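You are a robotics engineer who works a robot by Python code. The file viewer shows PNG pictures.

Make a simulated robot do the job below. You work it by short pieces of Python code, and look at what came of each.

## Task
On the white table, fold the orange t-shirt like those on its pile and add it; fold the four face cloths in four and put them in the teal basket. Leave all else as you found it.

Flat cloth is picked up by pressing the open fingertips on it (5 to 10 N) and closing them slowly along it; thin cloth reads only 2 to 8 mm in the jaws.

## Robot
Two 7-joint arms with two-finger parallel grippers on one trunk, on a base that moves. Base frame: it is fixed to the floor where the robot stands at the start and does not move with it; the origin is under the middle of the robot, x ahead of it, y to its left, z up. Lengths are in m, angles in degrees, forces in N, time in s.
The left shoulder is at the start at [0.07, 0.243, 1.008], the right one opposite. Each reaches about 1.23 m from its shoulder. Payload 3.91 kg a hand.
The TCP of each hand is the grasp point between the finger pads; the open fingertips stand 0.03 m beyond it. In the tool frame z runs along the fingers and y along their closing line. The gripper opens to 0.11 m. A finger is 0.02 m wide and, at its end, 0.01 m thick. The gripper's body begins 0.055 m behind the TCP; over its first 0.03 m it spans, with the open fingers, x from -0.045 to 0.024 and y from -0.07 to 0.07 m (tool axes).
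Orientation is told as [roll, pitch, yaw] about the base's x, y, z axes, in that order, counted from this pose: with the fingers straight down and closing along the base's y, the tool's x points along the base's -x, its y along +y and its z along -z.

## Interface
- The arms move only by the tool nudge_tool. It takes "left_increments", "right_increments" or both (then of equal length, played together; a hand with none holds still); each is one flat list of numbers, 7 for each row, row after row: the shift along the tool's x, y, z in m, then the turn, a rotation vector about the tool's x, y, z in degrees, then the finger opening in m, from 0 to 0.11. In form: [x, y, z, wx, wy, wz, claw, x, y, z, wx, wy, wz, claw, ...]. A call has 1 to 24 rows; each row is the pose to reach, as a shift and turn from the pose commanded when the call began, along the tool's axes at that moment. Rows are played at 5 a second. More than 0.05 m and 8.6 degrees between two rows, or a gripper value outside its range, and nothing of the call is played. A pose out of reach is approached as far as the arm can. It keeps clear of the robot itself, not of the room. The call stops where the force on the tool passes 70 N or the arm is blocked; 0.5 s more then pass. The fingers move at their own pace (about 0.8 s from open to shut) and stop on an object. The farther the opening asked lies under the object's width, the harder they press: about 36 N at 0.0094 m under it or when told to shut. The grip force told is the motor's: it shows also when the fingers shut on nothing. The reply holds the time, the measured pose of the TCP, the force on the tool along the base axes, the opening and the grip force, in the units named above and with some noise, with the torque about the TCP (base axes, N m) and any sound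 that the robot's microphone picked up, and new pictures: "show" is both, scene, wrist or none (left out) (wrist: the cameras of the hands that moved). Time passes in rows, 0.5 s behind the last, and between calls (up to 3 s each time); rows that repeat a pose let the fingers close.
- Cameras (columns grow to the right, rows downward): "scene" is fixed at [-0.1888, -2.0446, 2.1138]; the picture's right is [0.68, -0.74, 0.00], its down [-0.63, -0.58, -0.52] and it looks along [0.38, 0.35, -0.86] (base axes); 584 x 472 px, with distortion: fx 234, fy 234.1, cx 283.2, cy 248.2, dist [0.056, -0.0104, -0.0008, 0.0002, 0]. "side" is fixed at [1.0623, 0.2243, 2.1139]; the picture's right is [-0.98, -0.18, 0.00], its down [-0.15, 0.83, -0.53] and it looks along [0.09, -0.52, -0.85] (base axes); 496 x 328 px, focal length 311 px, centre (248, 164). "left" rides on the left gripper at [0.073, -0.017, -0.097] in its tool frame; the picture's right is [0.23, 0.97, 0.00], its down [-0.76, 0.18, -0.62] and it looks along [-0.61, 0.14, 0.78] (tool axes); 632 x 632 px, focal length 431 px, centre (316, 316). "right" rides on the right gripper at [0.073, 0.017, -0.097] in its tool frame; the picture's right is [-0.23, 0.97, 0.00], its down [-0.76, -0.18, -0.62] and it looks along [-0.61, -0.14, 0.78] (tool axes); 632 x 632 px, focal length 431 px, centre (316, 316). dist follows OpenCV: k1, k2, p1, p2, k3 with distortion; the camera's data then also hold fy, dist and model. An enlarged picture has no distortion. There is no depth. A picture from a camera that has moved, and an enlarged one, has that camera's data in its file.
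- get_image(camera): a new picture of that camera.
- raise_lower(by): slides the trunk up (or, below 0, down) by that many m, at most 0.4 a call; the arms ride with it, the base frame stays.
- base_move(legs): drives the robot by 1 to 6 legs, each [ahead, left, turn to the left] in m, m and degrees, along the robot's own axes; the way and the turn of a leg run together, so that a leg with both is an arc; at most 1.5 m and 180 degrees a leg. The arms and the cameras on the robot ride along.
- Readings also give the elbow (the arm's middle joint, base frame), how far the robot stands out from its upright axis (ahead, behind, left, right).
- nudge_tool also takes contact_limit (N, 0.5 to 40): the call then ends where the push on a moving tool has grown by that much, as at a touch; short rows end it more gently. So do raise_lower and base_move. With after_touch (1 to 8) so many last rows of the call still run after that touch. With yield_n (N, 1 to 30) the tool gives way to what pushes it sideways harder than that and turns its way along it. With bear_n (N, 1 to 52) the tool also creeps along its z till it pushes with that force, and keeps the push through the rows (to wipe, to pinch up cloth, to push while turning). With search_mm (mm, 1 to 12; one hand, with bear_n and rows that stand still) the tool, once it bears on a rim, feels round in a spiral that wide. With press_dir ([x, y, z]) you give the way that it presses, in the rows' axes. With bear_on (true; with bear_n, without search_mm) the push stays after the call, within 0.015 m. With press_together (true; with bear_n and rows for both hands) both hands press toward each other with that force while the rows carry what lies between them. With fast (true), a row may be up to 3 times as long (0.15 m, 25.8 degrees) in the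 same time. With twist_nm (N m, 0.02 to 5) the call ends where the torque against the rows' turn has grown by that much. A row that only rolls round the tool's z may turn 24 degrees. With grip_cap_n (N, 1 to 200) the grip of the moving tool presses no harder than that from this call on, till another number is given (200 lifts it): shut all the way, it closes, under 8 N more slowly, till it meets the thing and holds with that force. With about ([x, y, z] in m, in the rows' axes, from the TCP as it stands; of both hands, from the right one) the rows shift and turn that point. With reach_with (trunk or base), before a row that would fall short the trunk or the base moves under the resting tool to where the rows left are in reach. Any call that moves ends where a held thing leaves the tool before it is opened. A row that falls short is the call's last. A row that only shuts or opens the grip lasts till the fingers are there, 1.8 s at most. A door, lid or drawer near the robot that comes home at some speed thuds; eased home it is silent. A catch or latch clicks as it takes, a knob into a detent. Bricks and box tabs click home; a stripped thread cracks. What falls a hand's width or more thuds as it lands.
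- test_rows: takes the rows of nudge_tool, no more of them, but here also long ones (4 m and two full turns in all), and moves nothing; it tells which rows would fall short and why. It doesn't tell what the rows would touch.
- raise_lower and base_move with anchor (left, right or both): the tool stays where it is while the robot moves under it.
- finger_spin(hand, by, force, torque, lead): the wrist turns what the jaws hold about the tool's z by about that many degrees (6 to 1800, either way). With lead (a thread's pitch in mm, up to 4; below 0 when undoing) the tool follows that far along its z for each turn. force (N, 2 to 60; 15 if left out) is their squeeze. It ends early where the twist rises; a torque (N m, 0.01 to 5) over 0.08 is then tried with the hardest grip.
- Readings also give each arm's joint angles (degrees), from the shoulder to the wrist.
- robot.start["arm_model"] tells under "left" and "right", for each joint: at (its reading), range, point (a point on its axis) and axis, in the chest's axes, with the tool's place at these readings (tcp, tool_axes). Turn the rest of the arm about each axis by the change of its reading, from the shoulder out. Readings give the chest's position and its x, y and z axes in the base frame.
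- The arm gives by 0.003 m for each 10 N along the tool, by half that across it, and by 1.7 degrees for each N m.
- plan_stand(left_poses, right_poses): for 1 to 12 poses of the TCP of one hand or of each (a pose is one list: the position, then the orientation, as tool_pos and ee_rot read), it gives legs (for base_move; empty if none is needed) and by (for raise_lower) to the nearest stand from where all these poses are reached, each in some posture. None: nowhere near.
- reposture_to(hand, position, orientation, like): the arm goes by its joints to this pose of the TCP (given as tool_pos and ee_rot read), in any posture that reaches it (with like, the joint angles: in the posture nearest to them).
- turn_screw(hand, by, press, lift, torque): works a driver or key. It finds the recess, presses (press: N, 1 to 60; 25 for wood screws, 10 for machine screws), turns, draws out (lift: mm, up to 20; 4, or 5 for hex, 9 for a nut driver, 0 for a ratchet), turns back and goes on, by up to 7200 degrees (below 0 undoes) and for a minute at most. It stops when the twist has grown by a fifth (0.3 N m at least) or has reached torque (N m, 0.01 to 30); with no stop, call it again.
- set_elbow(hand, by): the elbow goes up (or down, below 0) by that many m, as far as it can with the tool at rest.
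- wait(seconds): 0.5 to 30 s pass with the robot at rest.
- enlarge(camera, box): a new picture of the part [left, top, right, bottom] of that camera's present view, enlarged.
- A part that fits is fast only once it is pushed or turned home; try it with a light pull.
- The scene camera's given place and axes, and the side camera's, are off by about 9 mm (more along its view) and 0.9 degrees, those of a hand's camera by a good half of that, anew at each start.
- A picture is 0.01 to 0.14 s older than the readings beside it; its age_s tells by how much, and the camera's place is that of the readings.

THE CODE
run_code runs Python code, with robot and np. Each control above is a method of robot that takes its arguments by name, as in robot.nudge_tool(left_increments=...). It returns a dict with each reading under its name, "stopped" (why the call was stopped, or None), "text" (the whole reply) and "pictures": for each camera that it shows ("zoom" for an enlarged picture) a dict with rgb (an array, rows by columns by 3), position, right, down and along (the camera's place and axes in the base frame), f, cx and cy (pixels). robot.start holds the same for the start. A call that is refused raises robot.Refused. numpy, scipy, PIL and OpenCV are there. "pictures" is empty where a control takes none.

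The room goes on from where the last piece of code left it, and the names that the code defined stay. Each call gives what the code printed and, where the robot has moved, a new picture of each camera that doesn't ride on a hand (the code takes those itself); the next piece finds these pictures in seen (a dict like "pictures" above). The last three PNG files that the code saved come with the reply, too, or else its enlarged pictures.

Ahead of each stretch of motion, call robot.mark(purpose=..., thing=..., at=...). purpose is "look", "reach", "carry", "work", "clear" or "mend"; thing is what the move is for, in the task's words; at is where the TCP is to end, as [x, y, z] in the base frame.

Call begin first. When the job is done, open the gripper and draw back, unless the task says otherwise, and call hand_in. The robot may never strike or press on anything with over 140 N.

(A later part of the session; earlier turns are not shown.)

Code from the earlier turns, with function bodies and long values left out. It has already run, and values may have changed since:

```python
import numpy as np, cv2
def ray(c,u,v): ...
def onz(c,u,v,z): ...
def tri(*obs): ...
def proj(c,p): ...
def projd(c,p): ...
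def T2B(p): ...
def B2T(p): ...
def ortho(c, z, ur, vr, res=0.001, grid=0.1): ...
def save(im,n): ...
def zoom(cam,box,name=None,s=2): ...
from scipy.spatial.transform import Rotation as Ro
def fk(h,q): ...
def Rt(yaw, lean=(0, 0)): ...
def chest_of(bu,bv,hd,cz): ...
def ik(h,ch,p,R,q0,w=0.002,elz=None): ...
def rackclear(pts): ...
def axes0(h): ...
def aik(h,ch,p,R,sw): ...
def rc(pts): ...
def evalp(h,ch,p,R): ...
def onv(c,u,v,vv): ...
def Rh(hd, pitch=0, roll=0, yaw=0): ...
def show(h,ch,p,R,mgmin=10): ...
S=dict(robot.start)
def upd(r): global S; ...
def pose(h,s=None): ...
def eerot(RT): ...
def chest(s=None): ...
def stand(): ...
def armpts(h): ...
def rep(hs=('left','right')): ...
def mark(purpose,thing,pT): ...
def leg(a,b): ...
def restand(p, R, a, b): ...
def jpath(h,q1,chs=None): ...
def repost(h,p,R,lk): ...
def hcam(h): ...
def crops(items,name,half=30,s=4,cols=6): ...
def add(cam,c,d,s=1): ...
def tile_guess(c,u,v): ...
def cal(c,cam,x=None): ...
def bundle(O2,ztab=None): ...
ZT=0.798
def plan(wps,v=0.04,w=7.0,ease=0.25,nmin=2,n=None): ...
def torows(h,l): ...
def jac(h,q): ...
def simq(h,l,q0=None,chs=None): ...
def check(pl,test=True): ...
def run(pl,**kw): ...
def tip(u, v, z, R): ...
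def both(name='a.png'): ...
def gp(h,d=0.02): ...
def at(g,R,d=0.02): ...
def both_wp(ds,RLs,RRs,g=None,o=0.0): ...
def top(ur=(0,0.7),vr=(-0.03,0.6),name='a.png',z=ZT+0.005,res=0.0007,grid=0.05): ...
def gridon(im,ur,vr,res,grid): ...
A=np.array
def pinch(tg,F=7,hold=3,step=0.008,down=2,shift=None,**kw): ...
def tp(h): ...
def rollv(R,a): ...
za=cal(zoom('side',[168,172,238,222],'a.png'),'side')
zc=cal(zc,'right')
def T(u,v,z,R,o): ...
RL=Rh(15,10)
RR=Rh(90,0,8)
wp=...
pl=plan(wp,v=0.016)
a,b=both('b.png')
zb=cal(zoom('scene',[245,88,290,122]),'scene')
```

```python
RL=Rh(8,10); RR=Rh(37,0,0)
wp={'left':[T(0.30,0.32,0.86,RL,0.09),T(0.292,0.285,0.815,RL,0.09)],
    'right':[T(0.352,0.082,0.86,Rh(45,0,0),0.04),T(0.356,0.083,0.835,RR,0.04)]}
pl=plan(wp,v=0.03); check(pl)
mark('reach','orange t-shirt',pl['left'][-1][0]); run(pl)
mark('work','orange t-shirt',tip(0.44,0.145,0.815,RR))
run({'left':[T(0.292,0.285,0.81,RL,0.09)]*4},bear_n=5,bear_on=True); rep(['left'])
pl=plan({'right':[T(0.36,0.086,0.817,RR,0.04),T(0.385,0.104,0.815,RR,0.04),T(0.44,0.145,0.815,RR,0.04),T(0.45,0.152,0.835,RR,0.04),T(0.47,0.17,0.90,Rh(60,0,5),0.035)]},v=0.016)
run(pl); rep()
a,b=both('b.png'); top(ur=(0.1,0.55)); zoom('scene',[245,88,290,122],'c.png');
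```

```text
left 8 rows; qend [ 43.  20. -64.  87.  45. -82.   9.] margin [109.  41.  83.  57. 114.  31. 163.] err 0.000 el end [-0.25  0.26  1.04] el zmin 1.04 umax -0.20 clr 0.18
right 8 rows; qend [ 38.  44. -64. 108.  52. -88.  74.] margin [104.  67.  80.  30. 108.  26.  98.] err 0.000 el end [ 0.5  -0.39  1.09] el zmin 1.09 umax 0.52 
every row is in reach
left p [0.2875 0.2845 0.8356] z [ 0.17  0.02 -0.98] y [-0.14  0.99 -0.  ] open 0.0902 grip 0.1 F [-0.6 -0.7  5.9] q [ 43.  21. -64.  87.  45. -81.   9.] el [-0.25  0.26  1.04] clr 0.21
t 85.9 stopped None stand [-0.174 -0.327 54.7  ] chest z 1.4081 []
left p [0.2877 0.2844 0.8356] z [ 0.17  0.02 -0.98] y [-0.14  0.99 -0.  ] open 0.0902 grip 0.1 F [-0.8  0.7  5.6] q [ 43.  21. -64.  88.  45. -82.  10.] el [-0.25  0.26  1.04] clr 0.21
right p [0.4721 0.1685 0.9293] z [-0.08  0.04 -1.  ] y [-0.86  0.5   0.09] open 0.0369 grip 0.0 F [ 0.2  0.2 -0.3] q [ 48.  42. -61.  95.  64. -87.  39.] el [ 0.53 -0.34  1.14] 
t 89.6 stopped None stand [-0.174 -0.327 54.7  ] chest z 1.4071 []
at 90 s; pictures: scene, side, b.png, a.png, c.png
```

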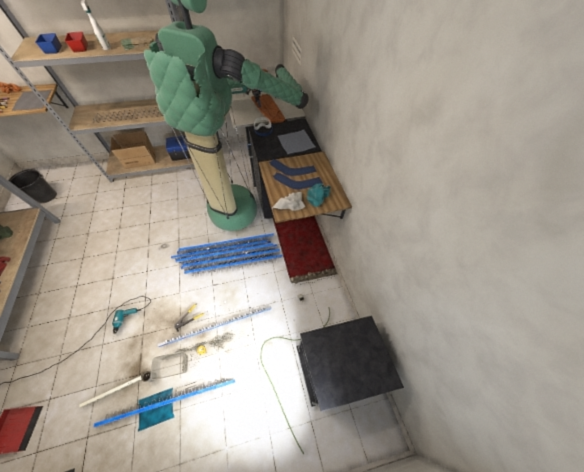

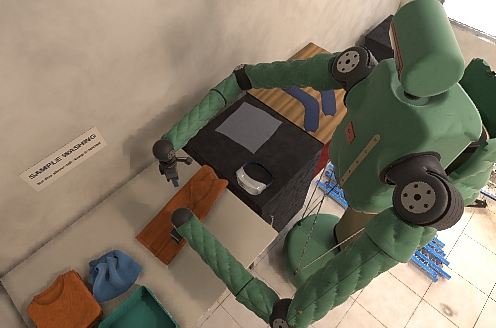

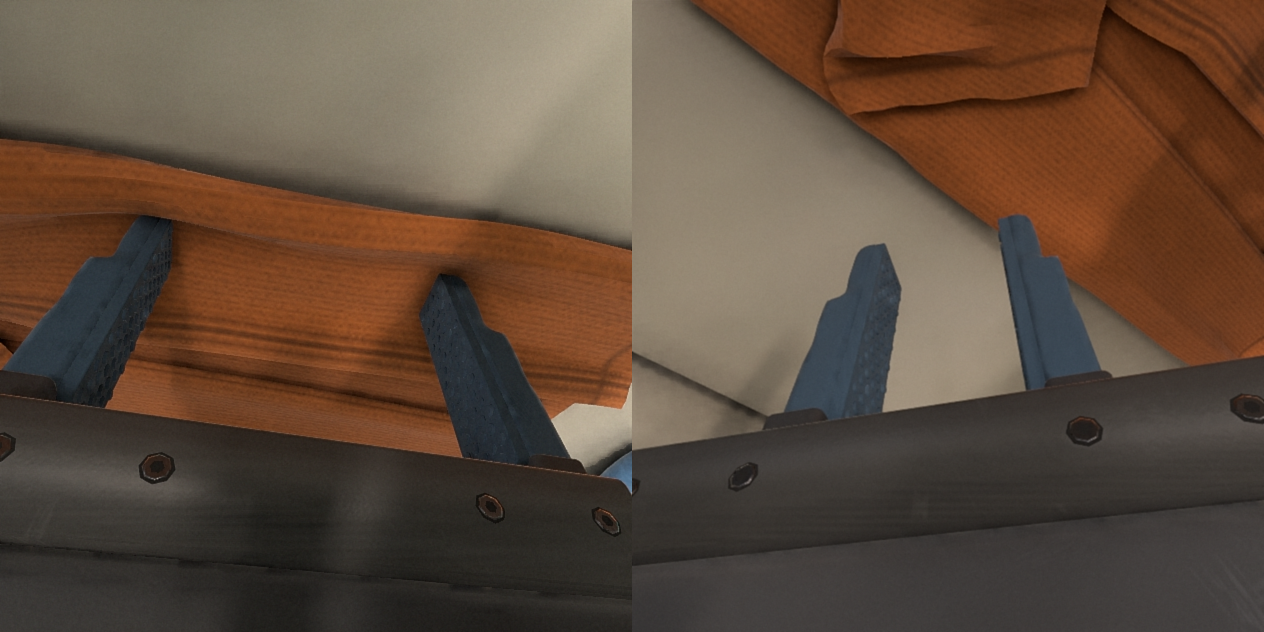

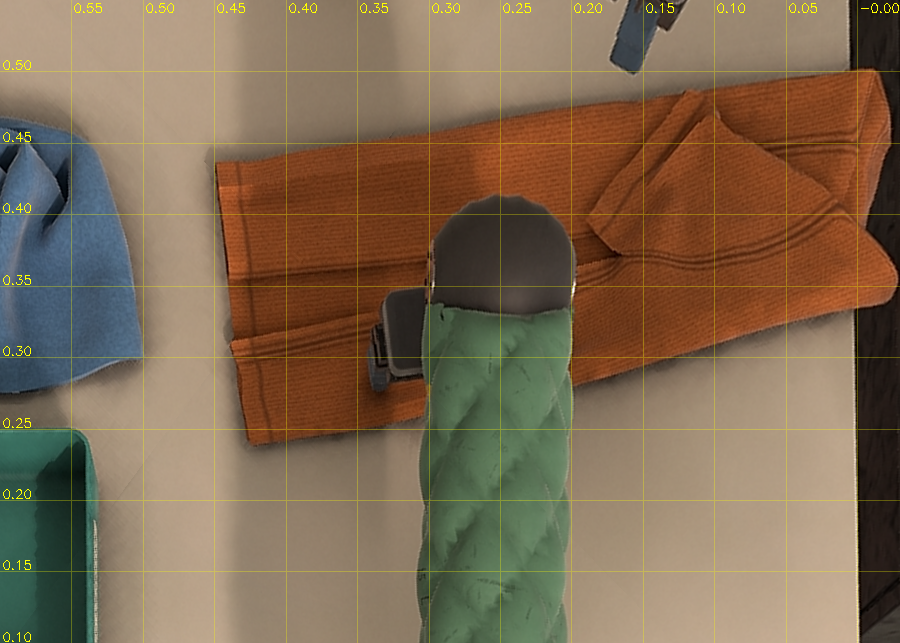

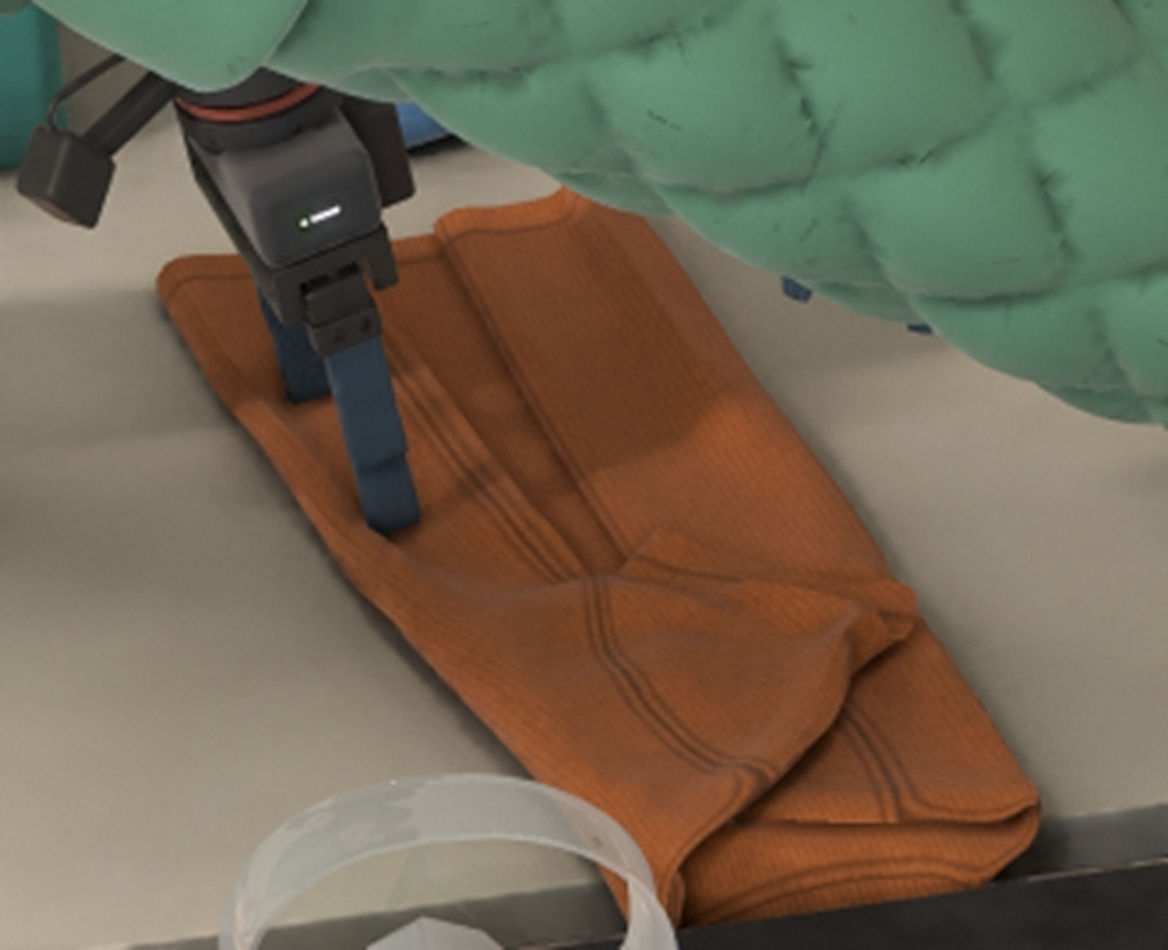

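```python
RL=Rh(6.4,14); RR=Rh(186.4,7)
gL=(0.2595,0.400); gR=(0.412,0.418)
wp={'left':[T(0.285,0.29,0.85,Rh(8,11),0.08),T(0.26,0.36,0.865,RL,0.05),T(0.258,0.398,0.85,RL,0.036),T(*gL,0.828,RL,0.036)],
    'right':[T(0.475,0.23,0.905,Rh(92,2,3),0.036),T(0.455,0.35,0.885,Rh(150,6,2),0.036),T(0.418,0.413,0.855,Rh(183,7),0.036),T(*gR,0.83,RR,0.036)]}
pl=plan(wp,v=0.04,w=8); check(pl)
mark('reach','orange t-shirt',pl['right'][-1][0]); run(pl); rep()
a,b=both('b.png'); top(ur=(0.1,0.55));
save(np.hstack([ortho(c,0.812,(0.2,0.48),(0.33,0.5),0.0004,0.02) for c in (a,b)]),'c.png')
```

```text
left 21 rows; qend [ 45.  25. -60.  82.  51. -76.  -3.] margin [109.  43.  83.  53. 113.  31. 162.] err 0.000 el end [-0.28  0.29  1.07] el zmin 1.04 umax -0.25 clr 0.17
right 21 rows; qend [ 63.  12. -77.  48.  72. -78. -98.] margin [107.  35.  70.  46.  91.  28.  74.] err 0.000 el end [ 0.41 -0.06  1.17] el zmin 1.14 umax 0.53 
every row is in reach
left p [0.2539 0.4002 0.8566] z [ 0.24  0.03 -0.97] y [-0.1   0.99  0.  ] open 0.0363 grip 0.0 F [-0.1  0.4 -0.3] q [ 45.  26. -60.  84.  50. -77.  -2.] el [-0.29  0.29  1.06] clr 0.17
right p [0.415  0.4204 0.8601] z [-0.12 -0.01 -0.99] y [ 0.11 -0.99  0.  ] open 0.0369 grip 0.1 F [-0.2  0.1  0.3] q [ 63.  14. -77.  52.  72. -79. -96.] el [ 0.42 -0.07  1.17] 
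t 95.5 stopped None stand [-0.174 -0.327 54.7  ] chest z 1.4071 []
at 95 s; pictures: scene, side, b.png, a.png, c.png
```

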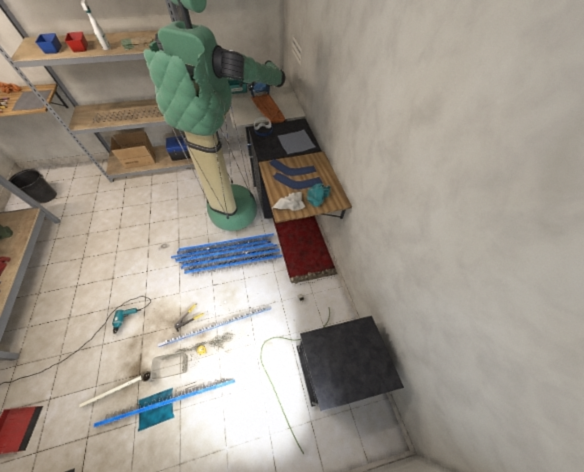

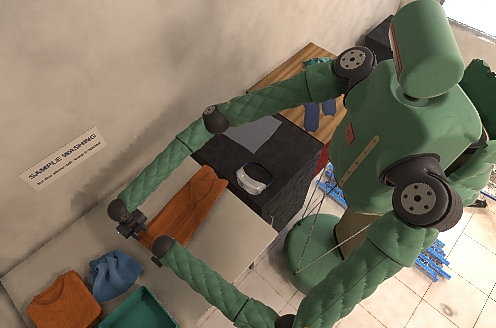

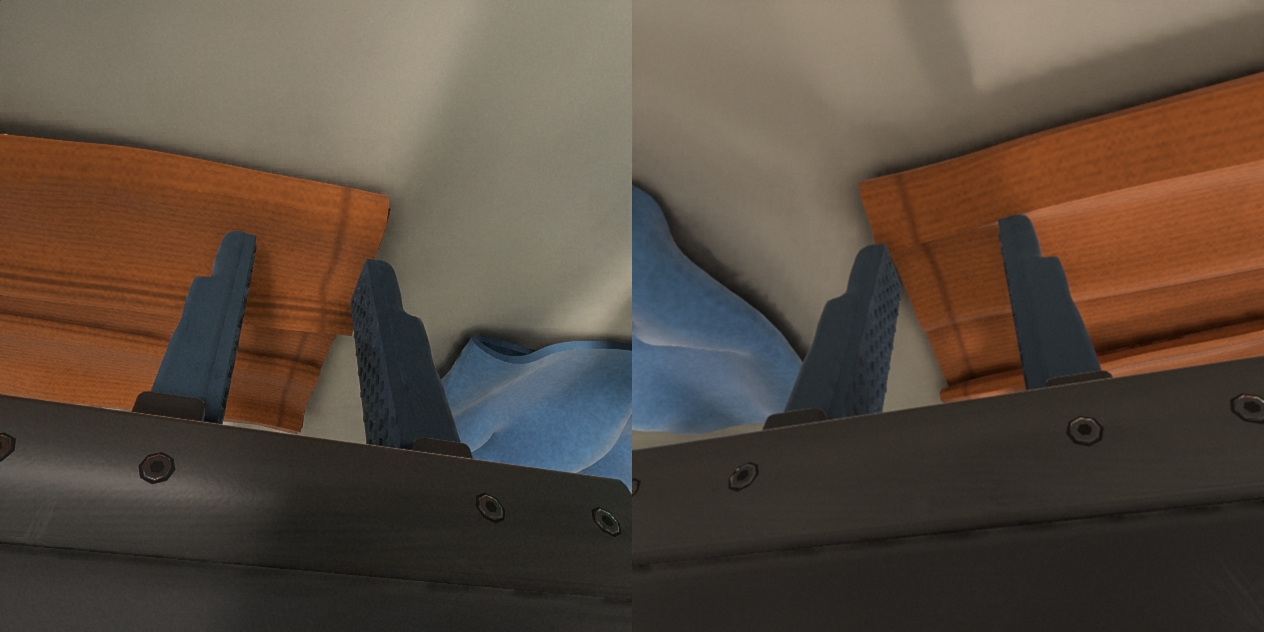

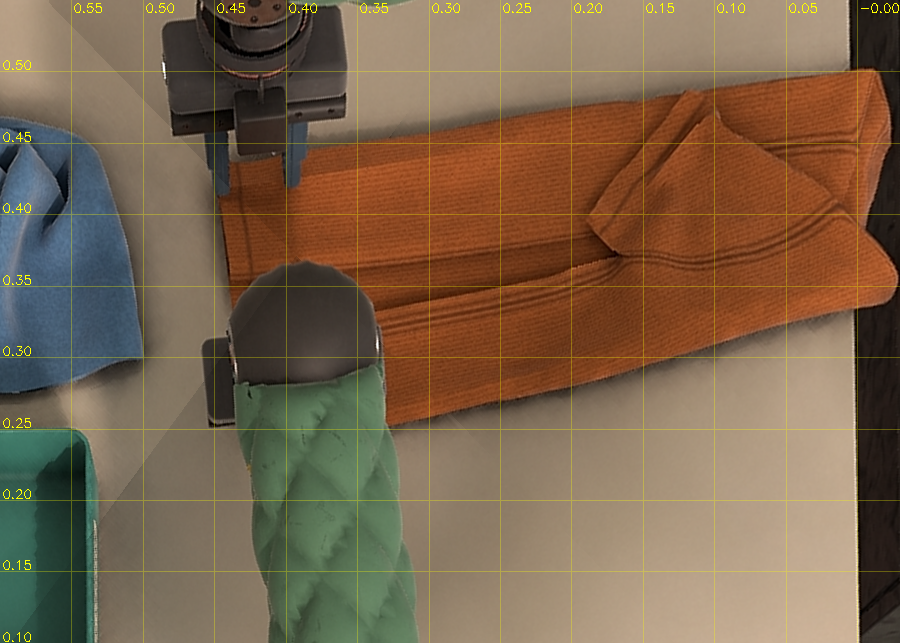

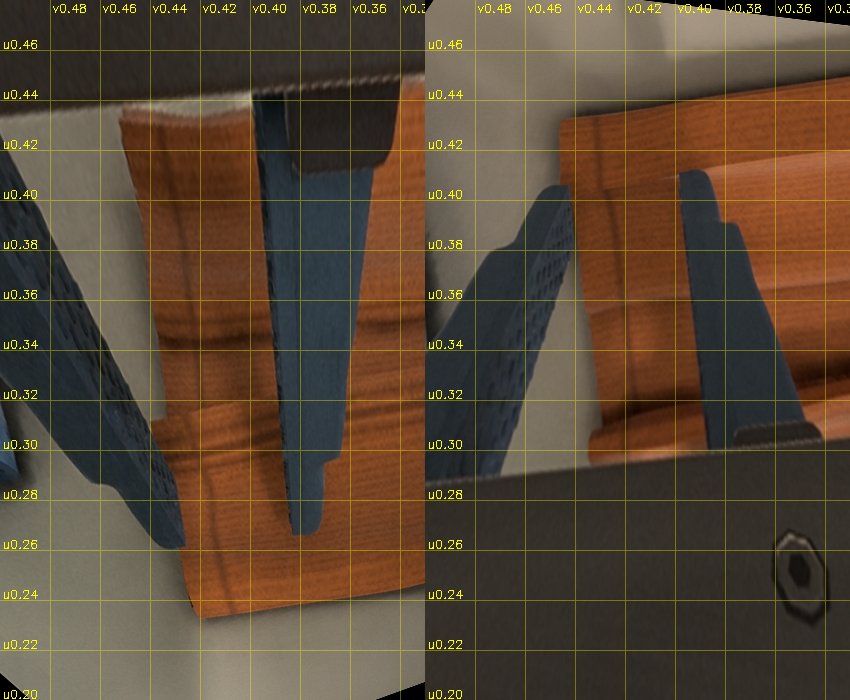

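```python
gL=(0.257,0.397); gR=(0.412,0.415)
mark('reach','orange t-shirt',tip(*gL,ZT+0.008,RL))
r=pinch({'left':(tip(*gL,ZT+0.009,RL),RL),'right':(tip(*gR,ZT+0.009,RR),RR)},F=8,down=3); rep()
both('c.png')
if min(S['left_opening'],S['right_opening'])>0.002:
    g0={h:tp(h) for h in ['left','right']}
    def W(h,d,R): return (at(g0[h]+A(d),R,0.029),R,0)
    RL2=Rh(5,14); RR2=Rh(185,9)
    wp={'left':[W('left',(-0.003,0.02,0.018),RL),W('left',(-0.014,0.065,0.045),RL2)],'right':[W('right',(-0.003,0.019,0.018),RR),W('right',(-0.014,0.061,0.045),RR2)]}
    pl=plan(wp,v=0.015); check(pl)
    mark('mend','orange t-shirt',pl['left'][-1][0]); run(pl); rep()
    a,b=both('b.png'); top(ur=(0.1,0.55));
```

```text
left p [0.2513 0.3962 0.8355] z [ 0.25  0.03 -0.97] y [-0.11  0.99  0.  ] open 0.0022 grip 28.2 F [-0.4  0.9  7. ] q [ 44.  25. -60.  82.  49. -75.  -2.] el [-0.29  0.28  1.06] clr 0.18
right p [0.4154 0.4155 0.8354] z [-0.12 -0.01 -0.99] y [ 0.12 -0.99 -0.01] open 0.0084 grip 7.0 F [-0.8 -0.6  7.7] q [ 62.  13. -77.  49.  71. -77. -98.] el [ 0.41 -0.07  1.16] 
t 103.2 stopped None stand [-0.174 -0.327 54.7  ] chest z 1.4072 []
left 7 rows; qend [ 48.  26. -58.  78.  54. -77. -10.] margin [110.  48.  87.  64. 110.  38. 162.] err 0.000 el end [-0.29  0.31  1.08] el zmin 1.06 umax -0.28 clr 0.15
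right 7 rows; qend [  66.    3.  -74.   32.   74.  -79. -104.] margin [104.  26.  71.  30.  90.  36.  68.] err 0.000 el end [0.34 0.   1.2 ] el zmin 1.16 umax 0.40 
every row is in reach
left p [0.2369 0.4613 0.8761] z [ 0.24  0.02 -0.97] y [-0.1   1.   -0.01] open 0.0022 grip 28.6 F [ 0.   0.1 -0.4] q [ 47.  27. -57.  80.  53. -77.  -8.] el [-0.29  0.31  1.08] clr 0.14
right p [0.4019 0.4754 0.8771] z [-0.15 -0.02 -0.99] y [ 0.08 -1.    0.01] open 0.0081 grip 6.8 F [-0.3  0.3  0.3] q [  65.    5.  -74.   38.   73.  -80. -100.] el [ 0.36 -0.01  1.19] 
t 105.1 stopped None stand [-0.174 -0.327 54.7  ] chest z 1.4071 []
at 105 s; pictures: scene, side, c.png, b.png, a.png
```

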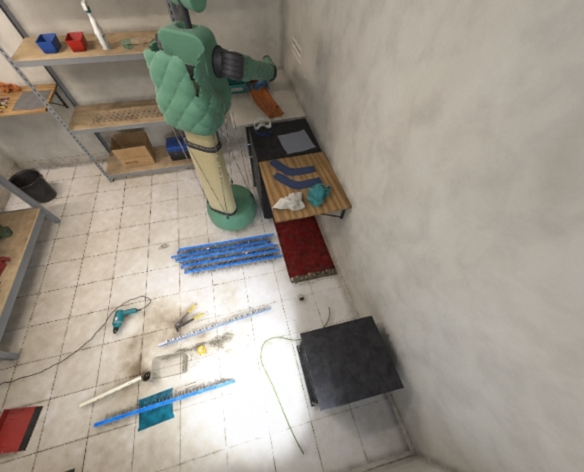

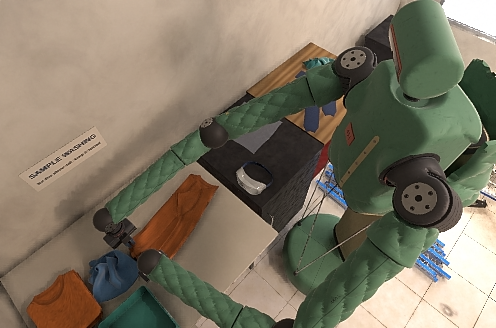

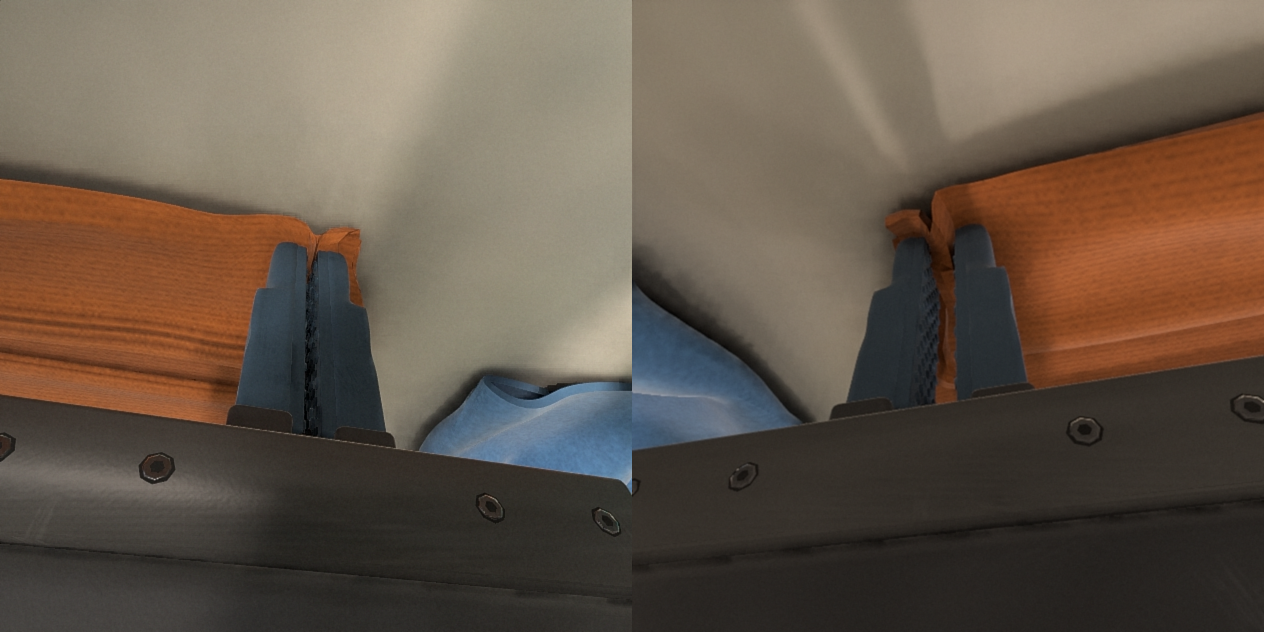

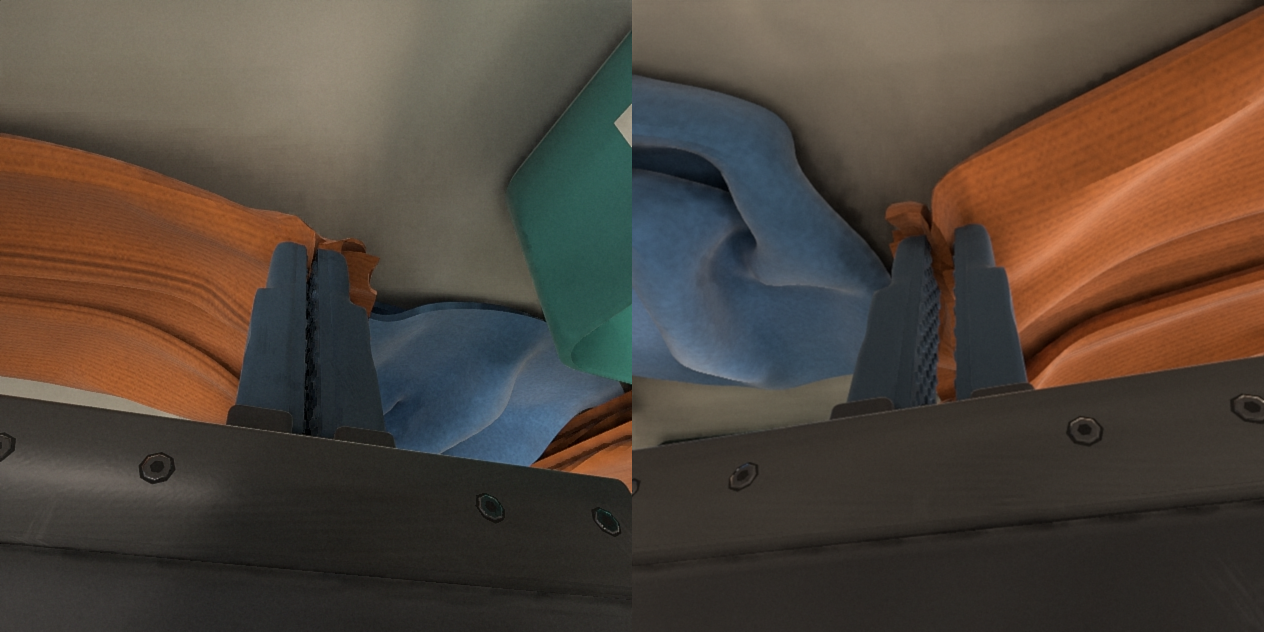

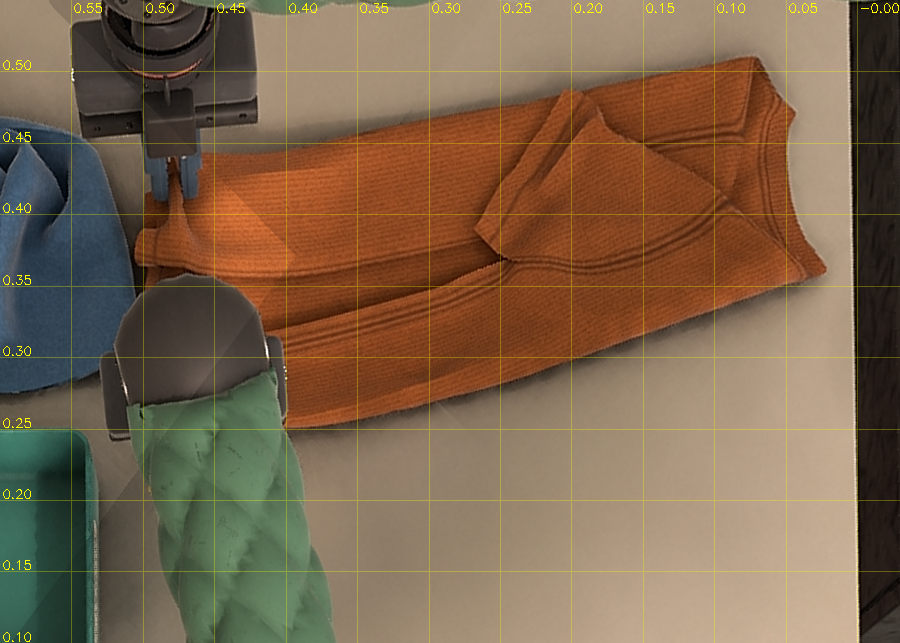

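```python
g0={h:tp(h) for h in ['left','right']}; print(g0, np.linalg.norm(g0['left']-g0['right']))
ax=A([-0.17,0.985,0]); ac=A([0.985,0.17,0])
def rolla(R,a,axis): return Ro.from_rotvec(np.radians(a)*axis).as_matrix()@R
end={'left':A([0.321,0.079,0.83]),'right':A([0.475,0.106,0.83])}
wp={'left':[],'right':[]}
for f,hz,ro in [(0.10,0.115,0),(0.28,0.175,4),(0.5,0.195,12),(0.70,0.165,21),(0.86,0.10,29)]:
    for h,hd,pt in [('left',5+4.8*min(1,f*2),14),('right',185+4.8*min(1,f*2),9)]:
        p=g0[h]*(1-f)+end[h]*f; p[2]=ZT+0.008+hz; R=rolla(Rh(hd,pt),ro,ac)
        wp[h].append((at(p,R,0.029),R,0))
pl=plan(wp,v=0.028); check(pl)
print([np.round(x[0],3) for x in wp['left']])
```

```text
{'left': array([0.2438, 0.4617, 0.8479]), 'right': array([0.3975, 0.4748, 0.8484])} 0.15421136135088684
left 21 rows; qend [  48.   13.  -81.  104.   17. -103.   31.] margin [113.  36.  66.  37. 110.  12. 141.] err 0.000 el end [-0.17  0.25  1.05] el zmin 1.05 umax -0.17 clr 0.14
right 21 rows; qend [ 45.  53. -64. 101.  75. -55. -99.] margin [104.  27.  73.  34.  88.  29.  70.] err 0.000 el end [ 0.55 -0.43  1.17] el zmin 1.17 umax 0.55 
every row is in reach
[array([0.245, 0.423, 0.949]), array([0.259, 0.352, 1.009]), array([0.276, 0.263, 1.029]), array([0.293, 0.183, 0.997]), array([0.306, 0.118, 0.931])]
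at 105 s; pictures: scene, side
```

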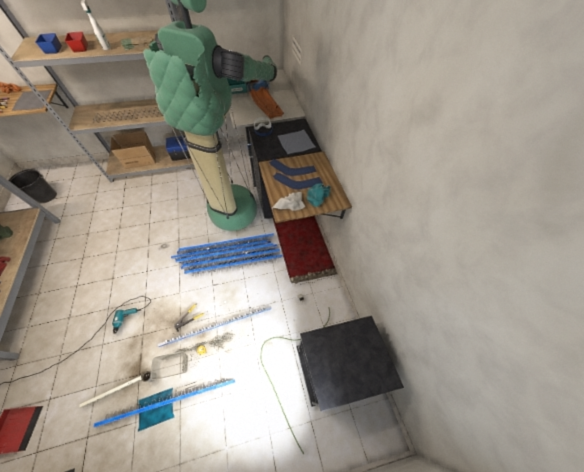

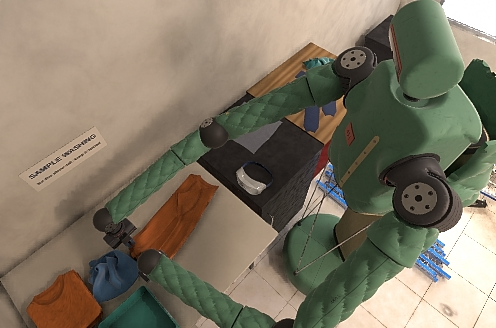

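```python
mark('work','orange t-shirt',wp['left'][-1][0]); run(pl); rep()
a,b=both('b.png'); top(ur=(0.1,0.6)); zoom('scene',[245,85,295,122],'c.png');
```

```text
left p [0.3037 0.116  0.9297] z [ 0.16  0.5  -0.85] y [-0.14  0.86  0.49] open 0.0022 grip 28.3 F [-0.3  0.5  0.1] q [  47.   14.  -80.  105.   16. -104.   30.] el [-0.17  0.24  1.05] clr 0.24
right p [0.4732 0.1443 0.9293] z [-0.24  0.45 -0.86] y [ 0.15 -0.86 -0.48] open 0.0077 grip 5.9 F [-0.3  0.6  0.2] q [ 45.  53. -64. 102.  74. -56. -98.] el [ 0.55 -0.44  1.17] 
t 110.5 stopped None stand [-0.174 -0.327 54.7  ] chest z 1.4086 []
at 112 s; pictures: scene, side, b.png, a.png, c.png
```

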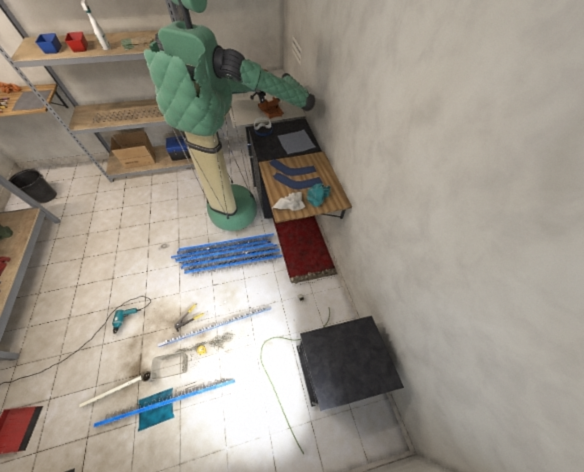

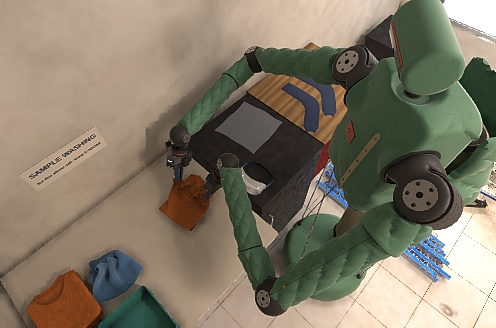

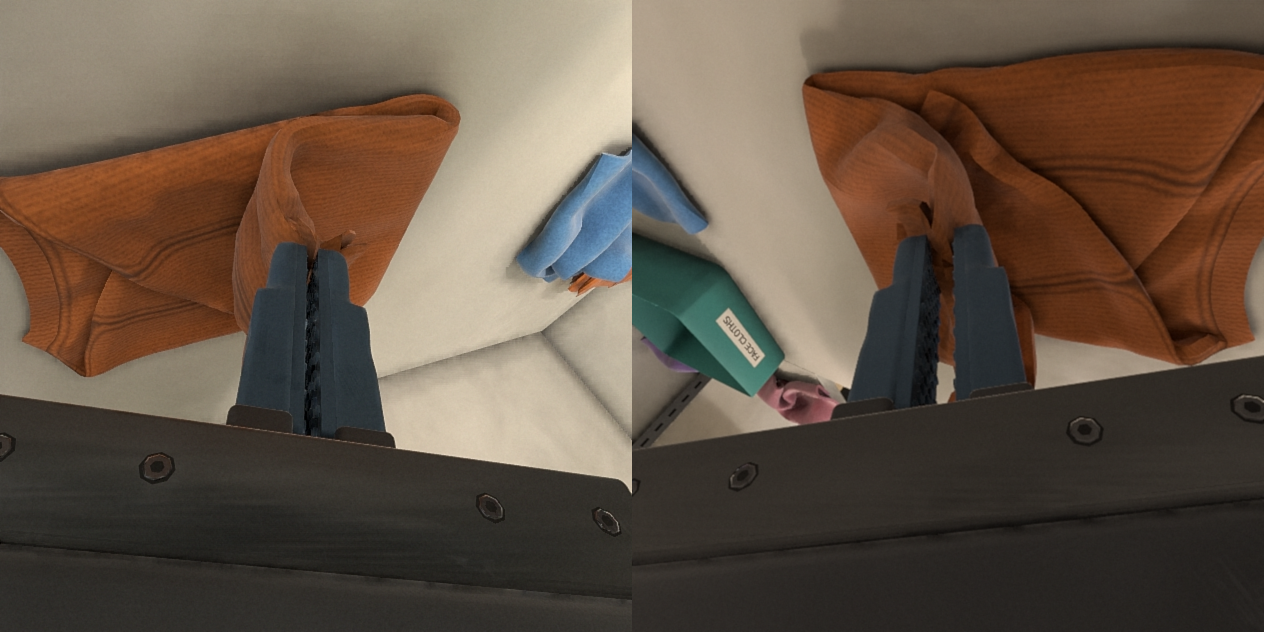

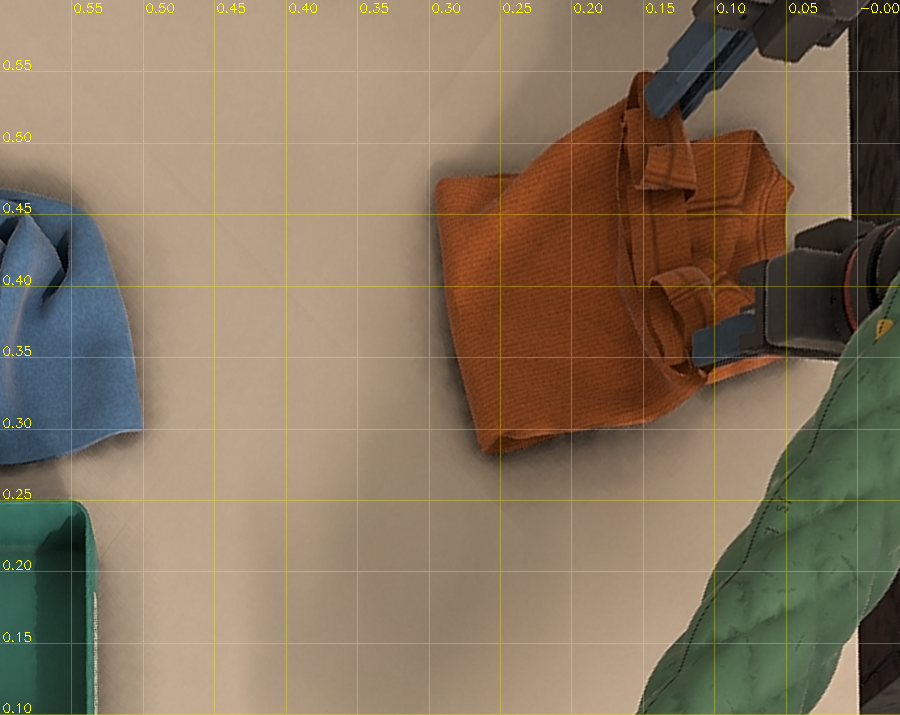

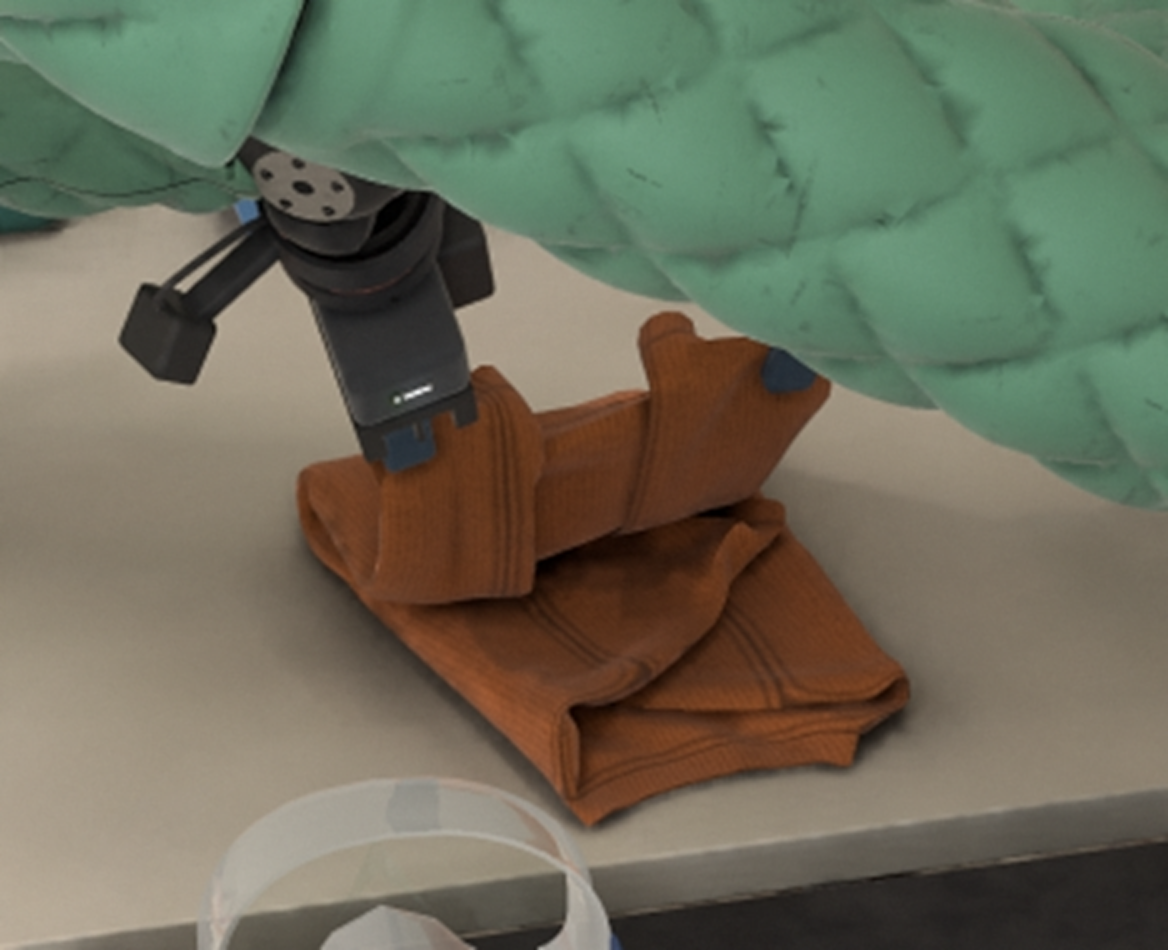

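```python
wp={}
for h,hd,pt in [('left',9.8,14),('right',189.8,9)]:
    R=rolla(Rh(hd,pt),32,ac); wp[h]=[(at(end[h]+0.008*ax+A([0,0,0.035]),R,0.029),R,0),(at(end[h]+A([0,0,0.004]),R,0.029),R,0)]
pl=plan(wp,v=0.02); check(pl,False)
mark('work','orange t-shirt',wp['left'][-1][0]); run(pl); rep()
a,b=both('b.png'); top(ur=(0.1,0.6)); zoom('scene',[245,85,295,122],'c.png');
```

```text
left 6 rows; qend [  44.    9.  -86.   98.   11. -101.   34.] margin [110.  32.  61.  40. 148.  11. 138.] err 0.000 el end [-0.15  0.2   1.02] el zmin 1.02 umax -0.15 clr 0.25
right 6 rows; qend [  38.   56.  -64.   99.   76.  -46. -105.] margin [104.  76.  83.  43.  88.  61.  67.] err 0.000 el end [ 0.54 -0.48  1.16] el zmin 1.16 umax 0.55 
left p [0.3166 0.0642 0.8573] z [ 0.16  0.55 -0.82] y [-0.15  0.84  0.53] open 0.0022 grip 28.0 F [-0.5  0.6  0.1] q [  44.    9.  -86.   99.   10. -102.   34.] el [-0.15  0.2   1.02] clr 0.28
right p [0.4814 0.0917 0.8582] z [-0.25  0.49 -0.84] y [ 0.14 -0.84 -0.53] open 0.0077 grip 5.9 F [-0.4  0.7  0.6] q [  39.   56.  -65.  100.   76.  -46. -104.] el [ 0.54 -0.49  1.16] 
t 113.8 stopped None stand [-0.174 -0.327 54.7  ] chest z 1.4071 []
at 115 s; pictures: scene, side, b.png, a.png, c.png
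```

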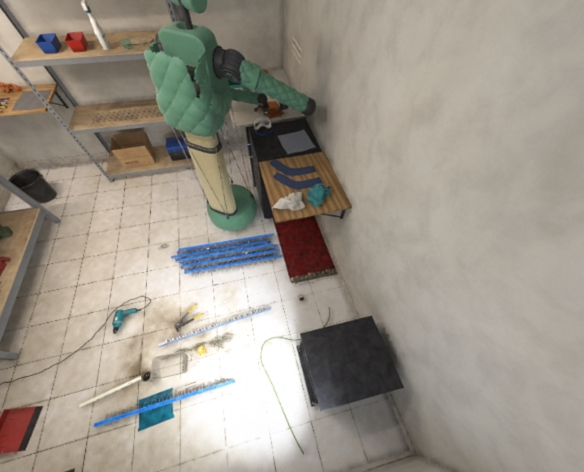

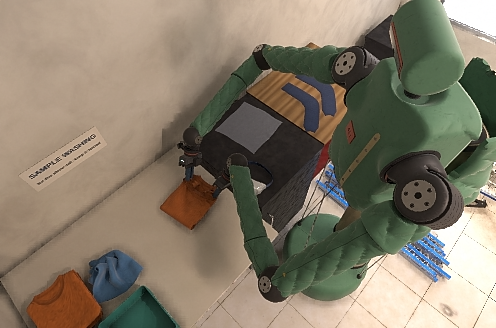

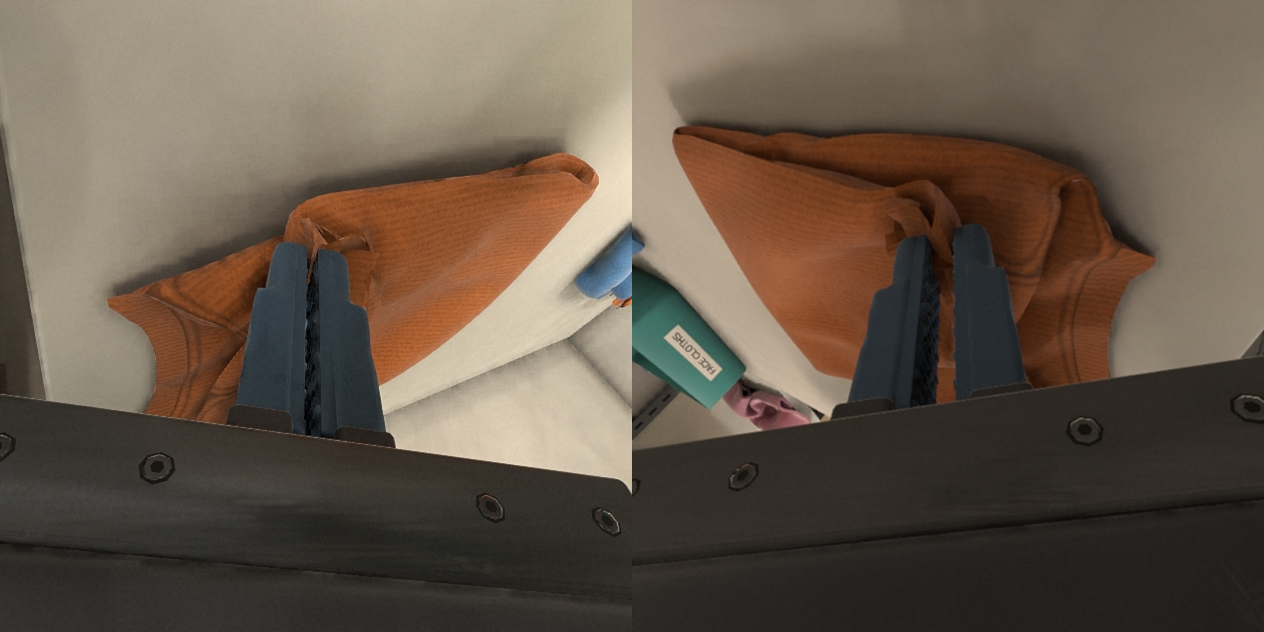

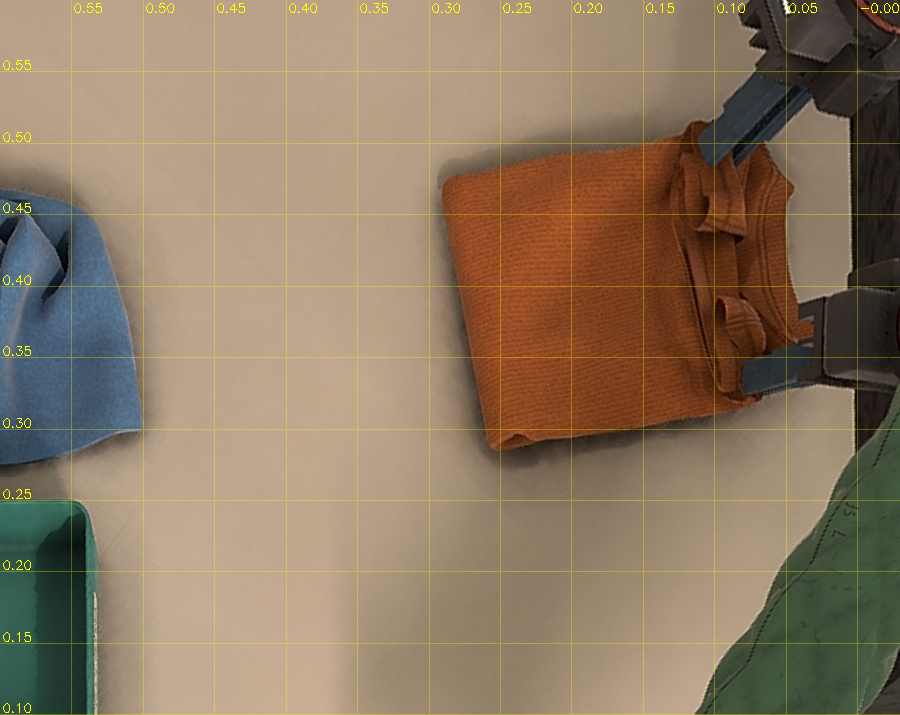

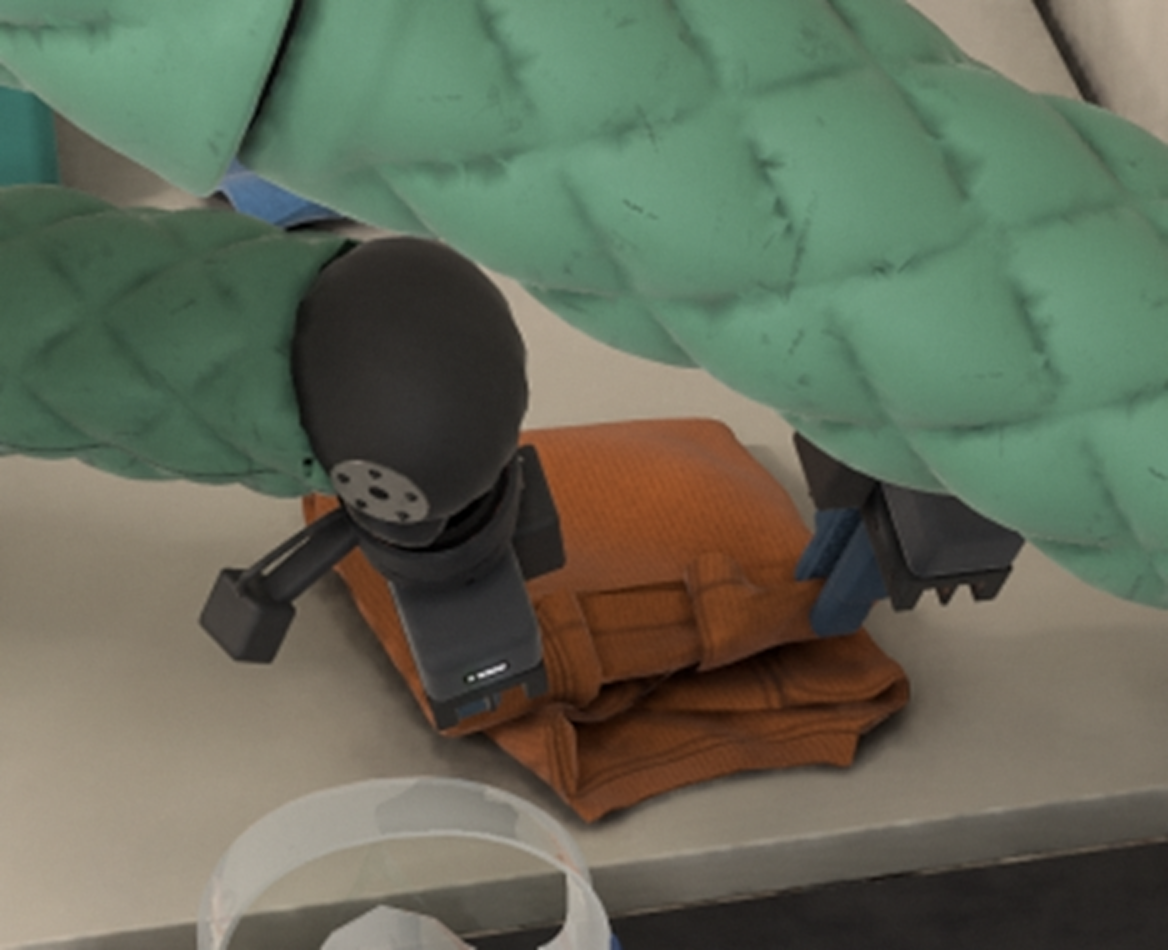

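```python
wp={}
for h,hd,pt in [('left',9.8,14),('right',189.8,9)]:
    l=[]
    for d,z,ro,o in [(0.003,0.838,24,0.016),(0.014,0.836,6,0.026),(0.010,0.831,0,0.026),(-0.02,0.830,-3,0.026),(-0.045,0.831,-5,0.026),(-0.052,0.85,-3,0.026),(-0.03,0.90,0,0.03)]:
        R=rolla(Rh(hd,pt),ro,ac); p=end[h]+d*ax; p[2]=z; l.append((at(p,R,0.029),R,o))
    wp[h]=l
pl=plan(wp,v=0.016,w=7.5,ease=0.1); check(pl,False)
mark('work','orange t-shirt',wp['left'][-1][0]); run(pl); rep()
a,b=both('b.png'); top(ur=(0.1,0.6)); zoom('scene',[245,85,295,122],'c.png');
```

```text
left 14 rows; qend [ 41.  12. -70. 105.  36. -93.  31.] margin [103.  33.  63.  39. 128.  16. 139.] err 0.000 el end [-0.19  0.21  1.01] el zmin 0.99 umax -0.16 clr 0.26
right 14 rows; qend [ 53.  52. -71. 100.  75. -82. -91.] margin [106.  69.  73.  44.  89.  33.  69.] err 0.000 el end [ 0.57 -0.41  1.2 ] el zmin 1.16 umax 0.57 
left p [0.3198 0.0469 0.9285] z [ 0.23  0.05 -0.97] y [-0.18  0.98  0.01] open 0.031 grip 0.0 F [-0.2  0.2 -0.3] q [ 41.  12. -70. 106.  35. -94.  32.] el [-0.19  0.21  1.01] clr 0.27
right p [0.4848 0.0764 0.9284] z [-0.15 -0.02 -0.99] y [ 0.17 -0.99 -0.  ] open 0.0285 grip 0.0 F [-0.1  0.4  0. ] q [ 52.  53. -70. 101.  74. -83. -90.] el [ 0.57 -0.42  1.2 ] 
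t 118.8 stopped None stand [-0.174 -0.327 54.7  ] chest z 1.4084 []
at 119 s; pictures: scene, side, b.png, a.png, c.png
```

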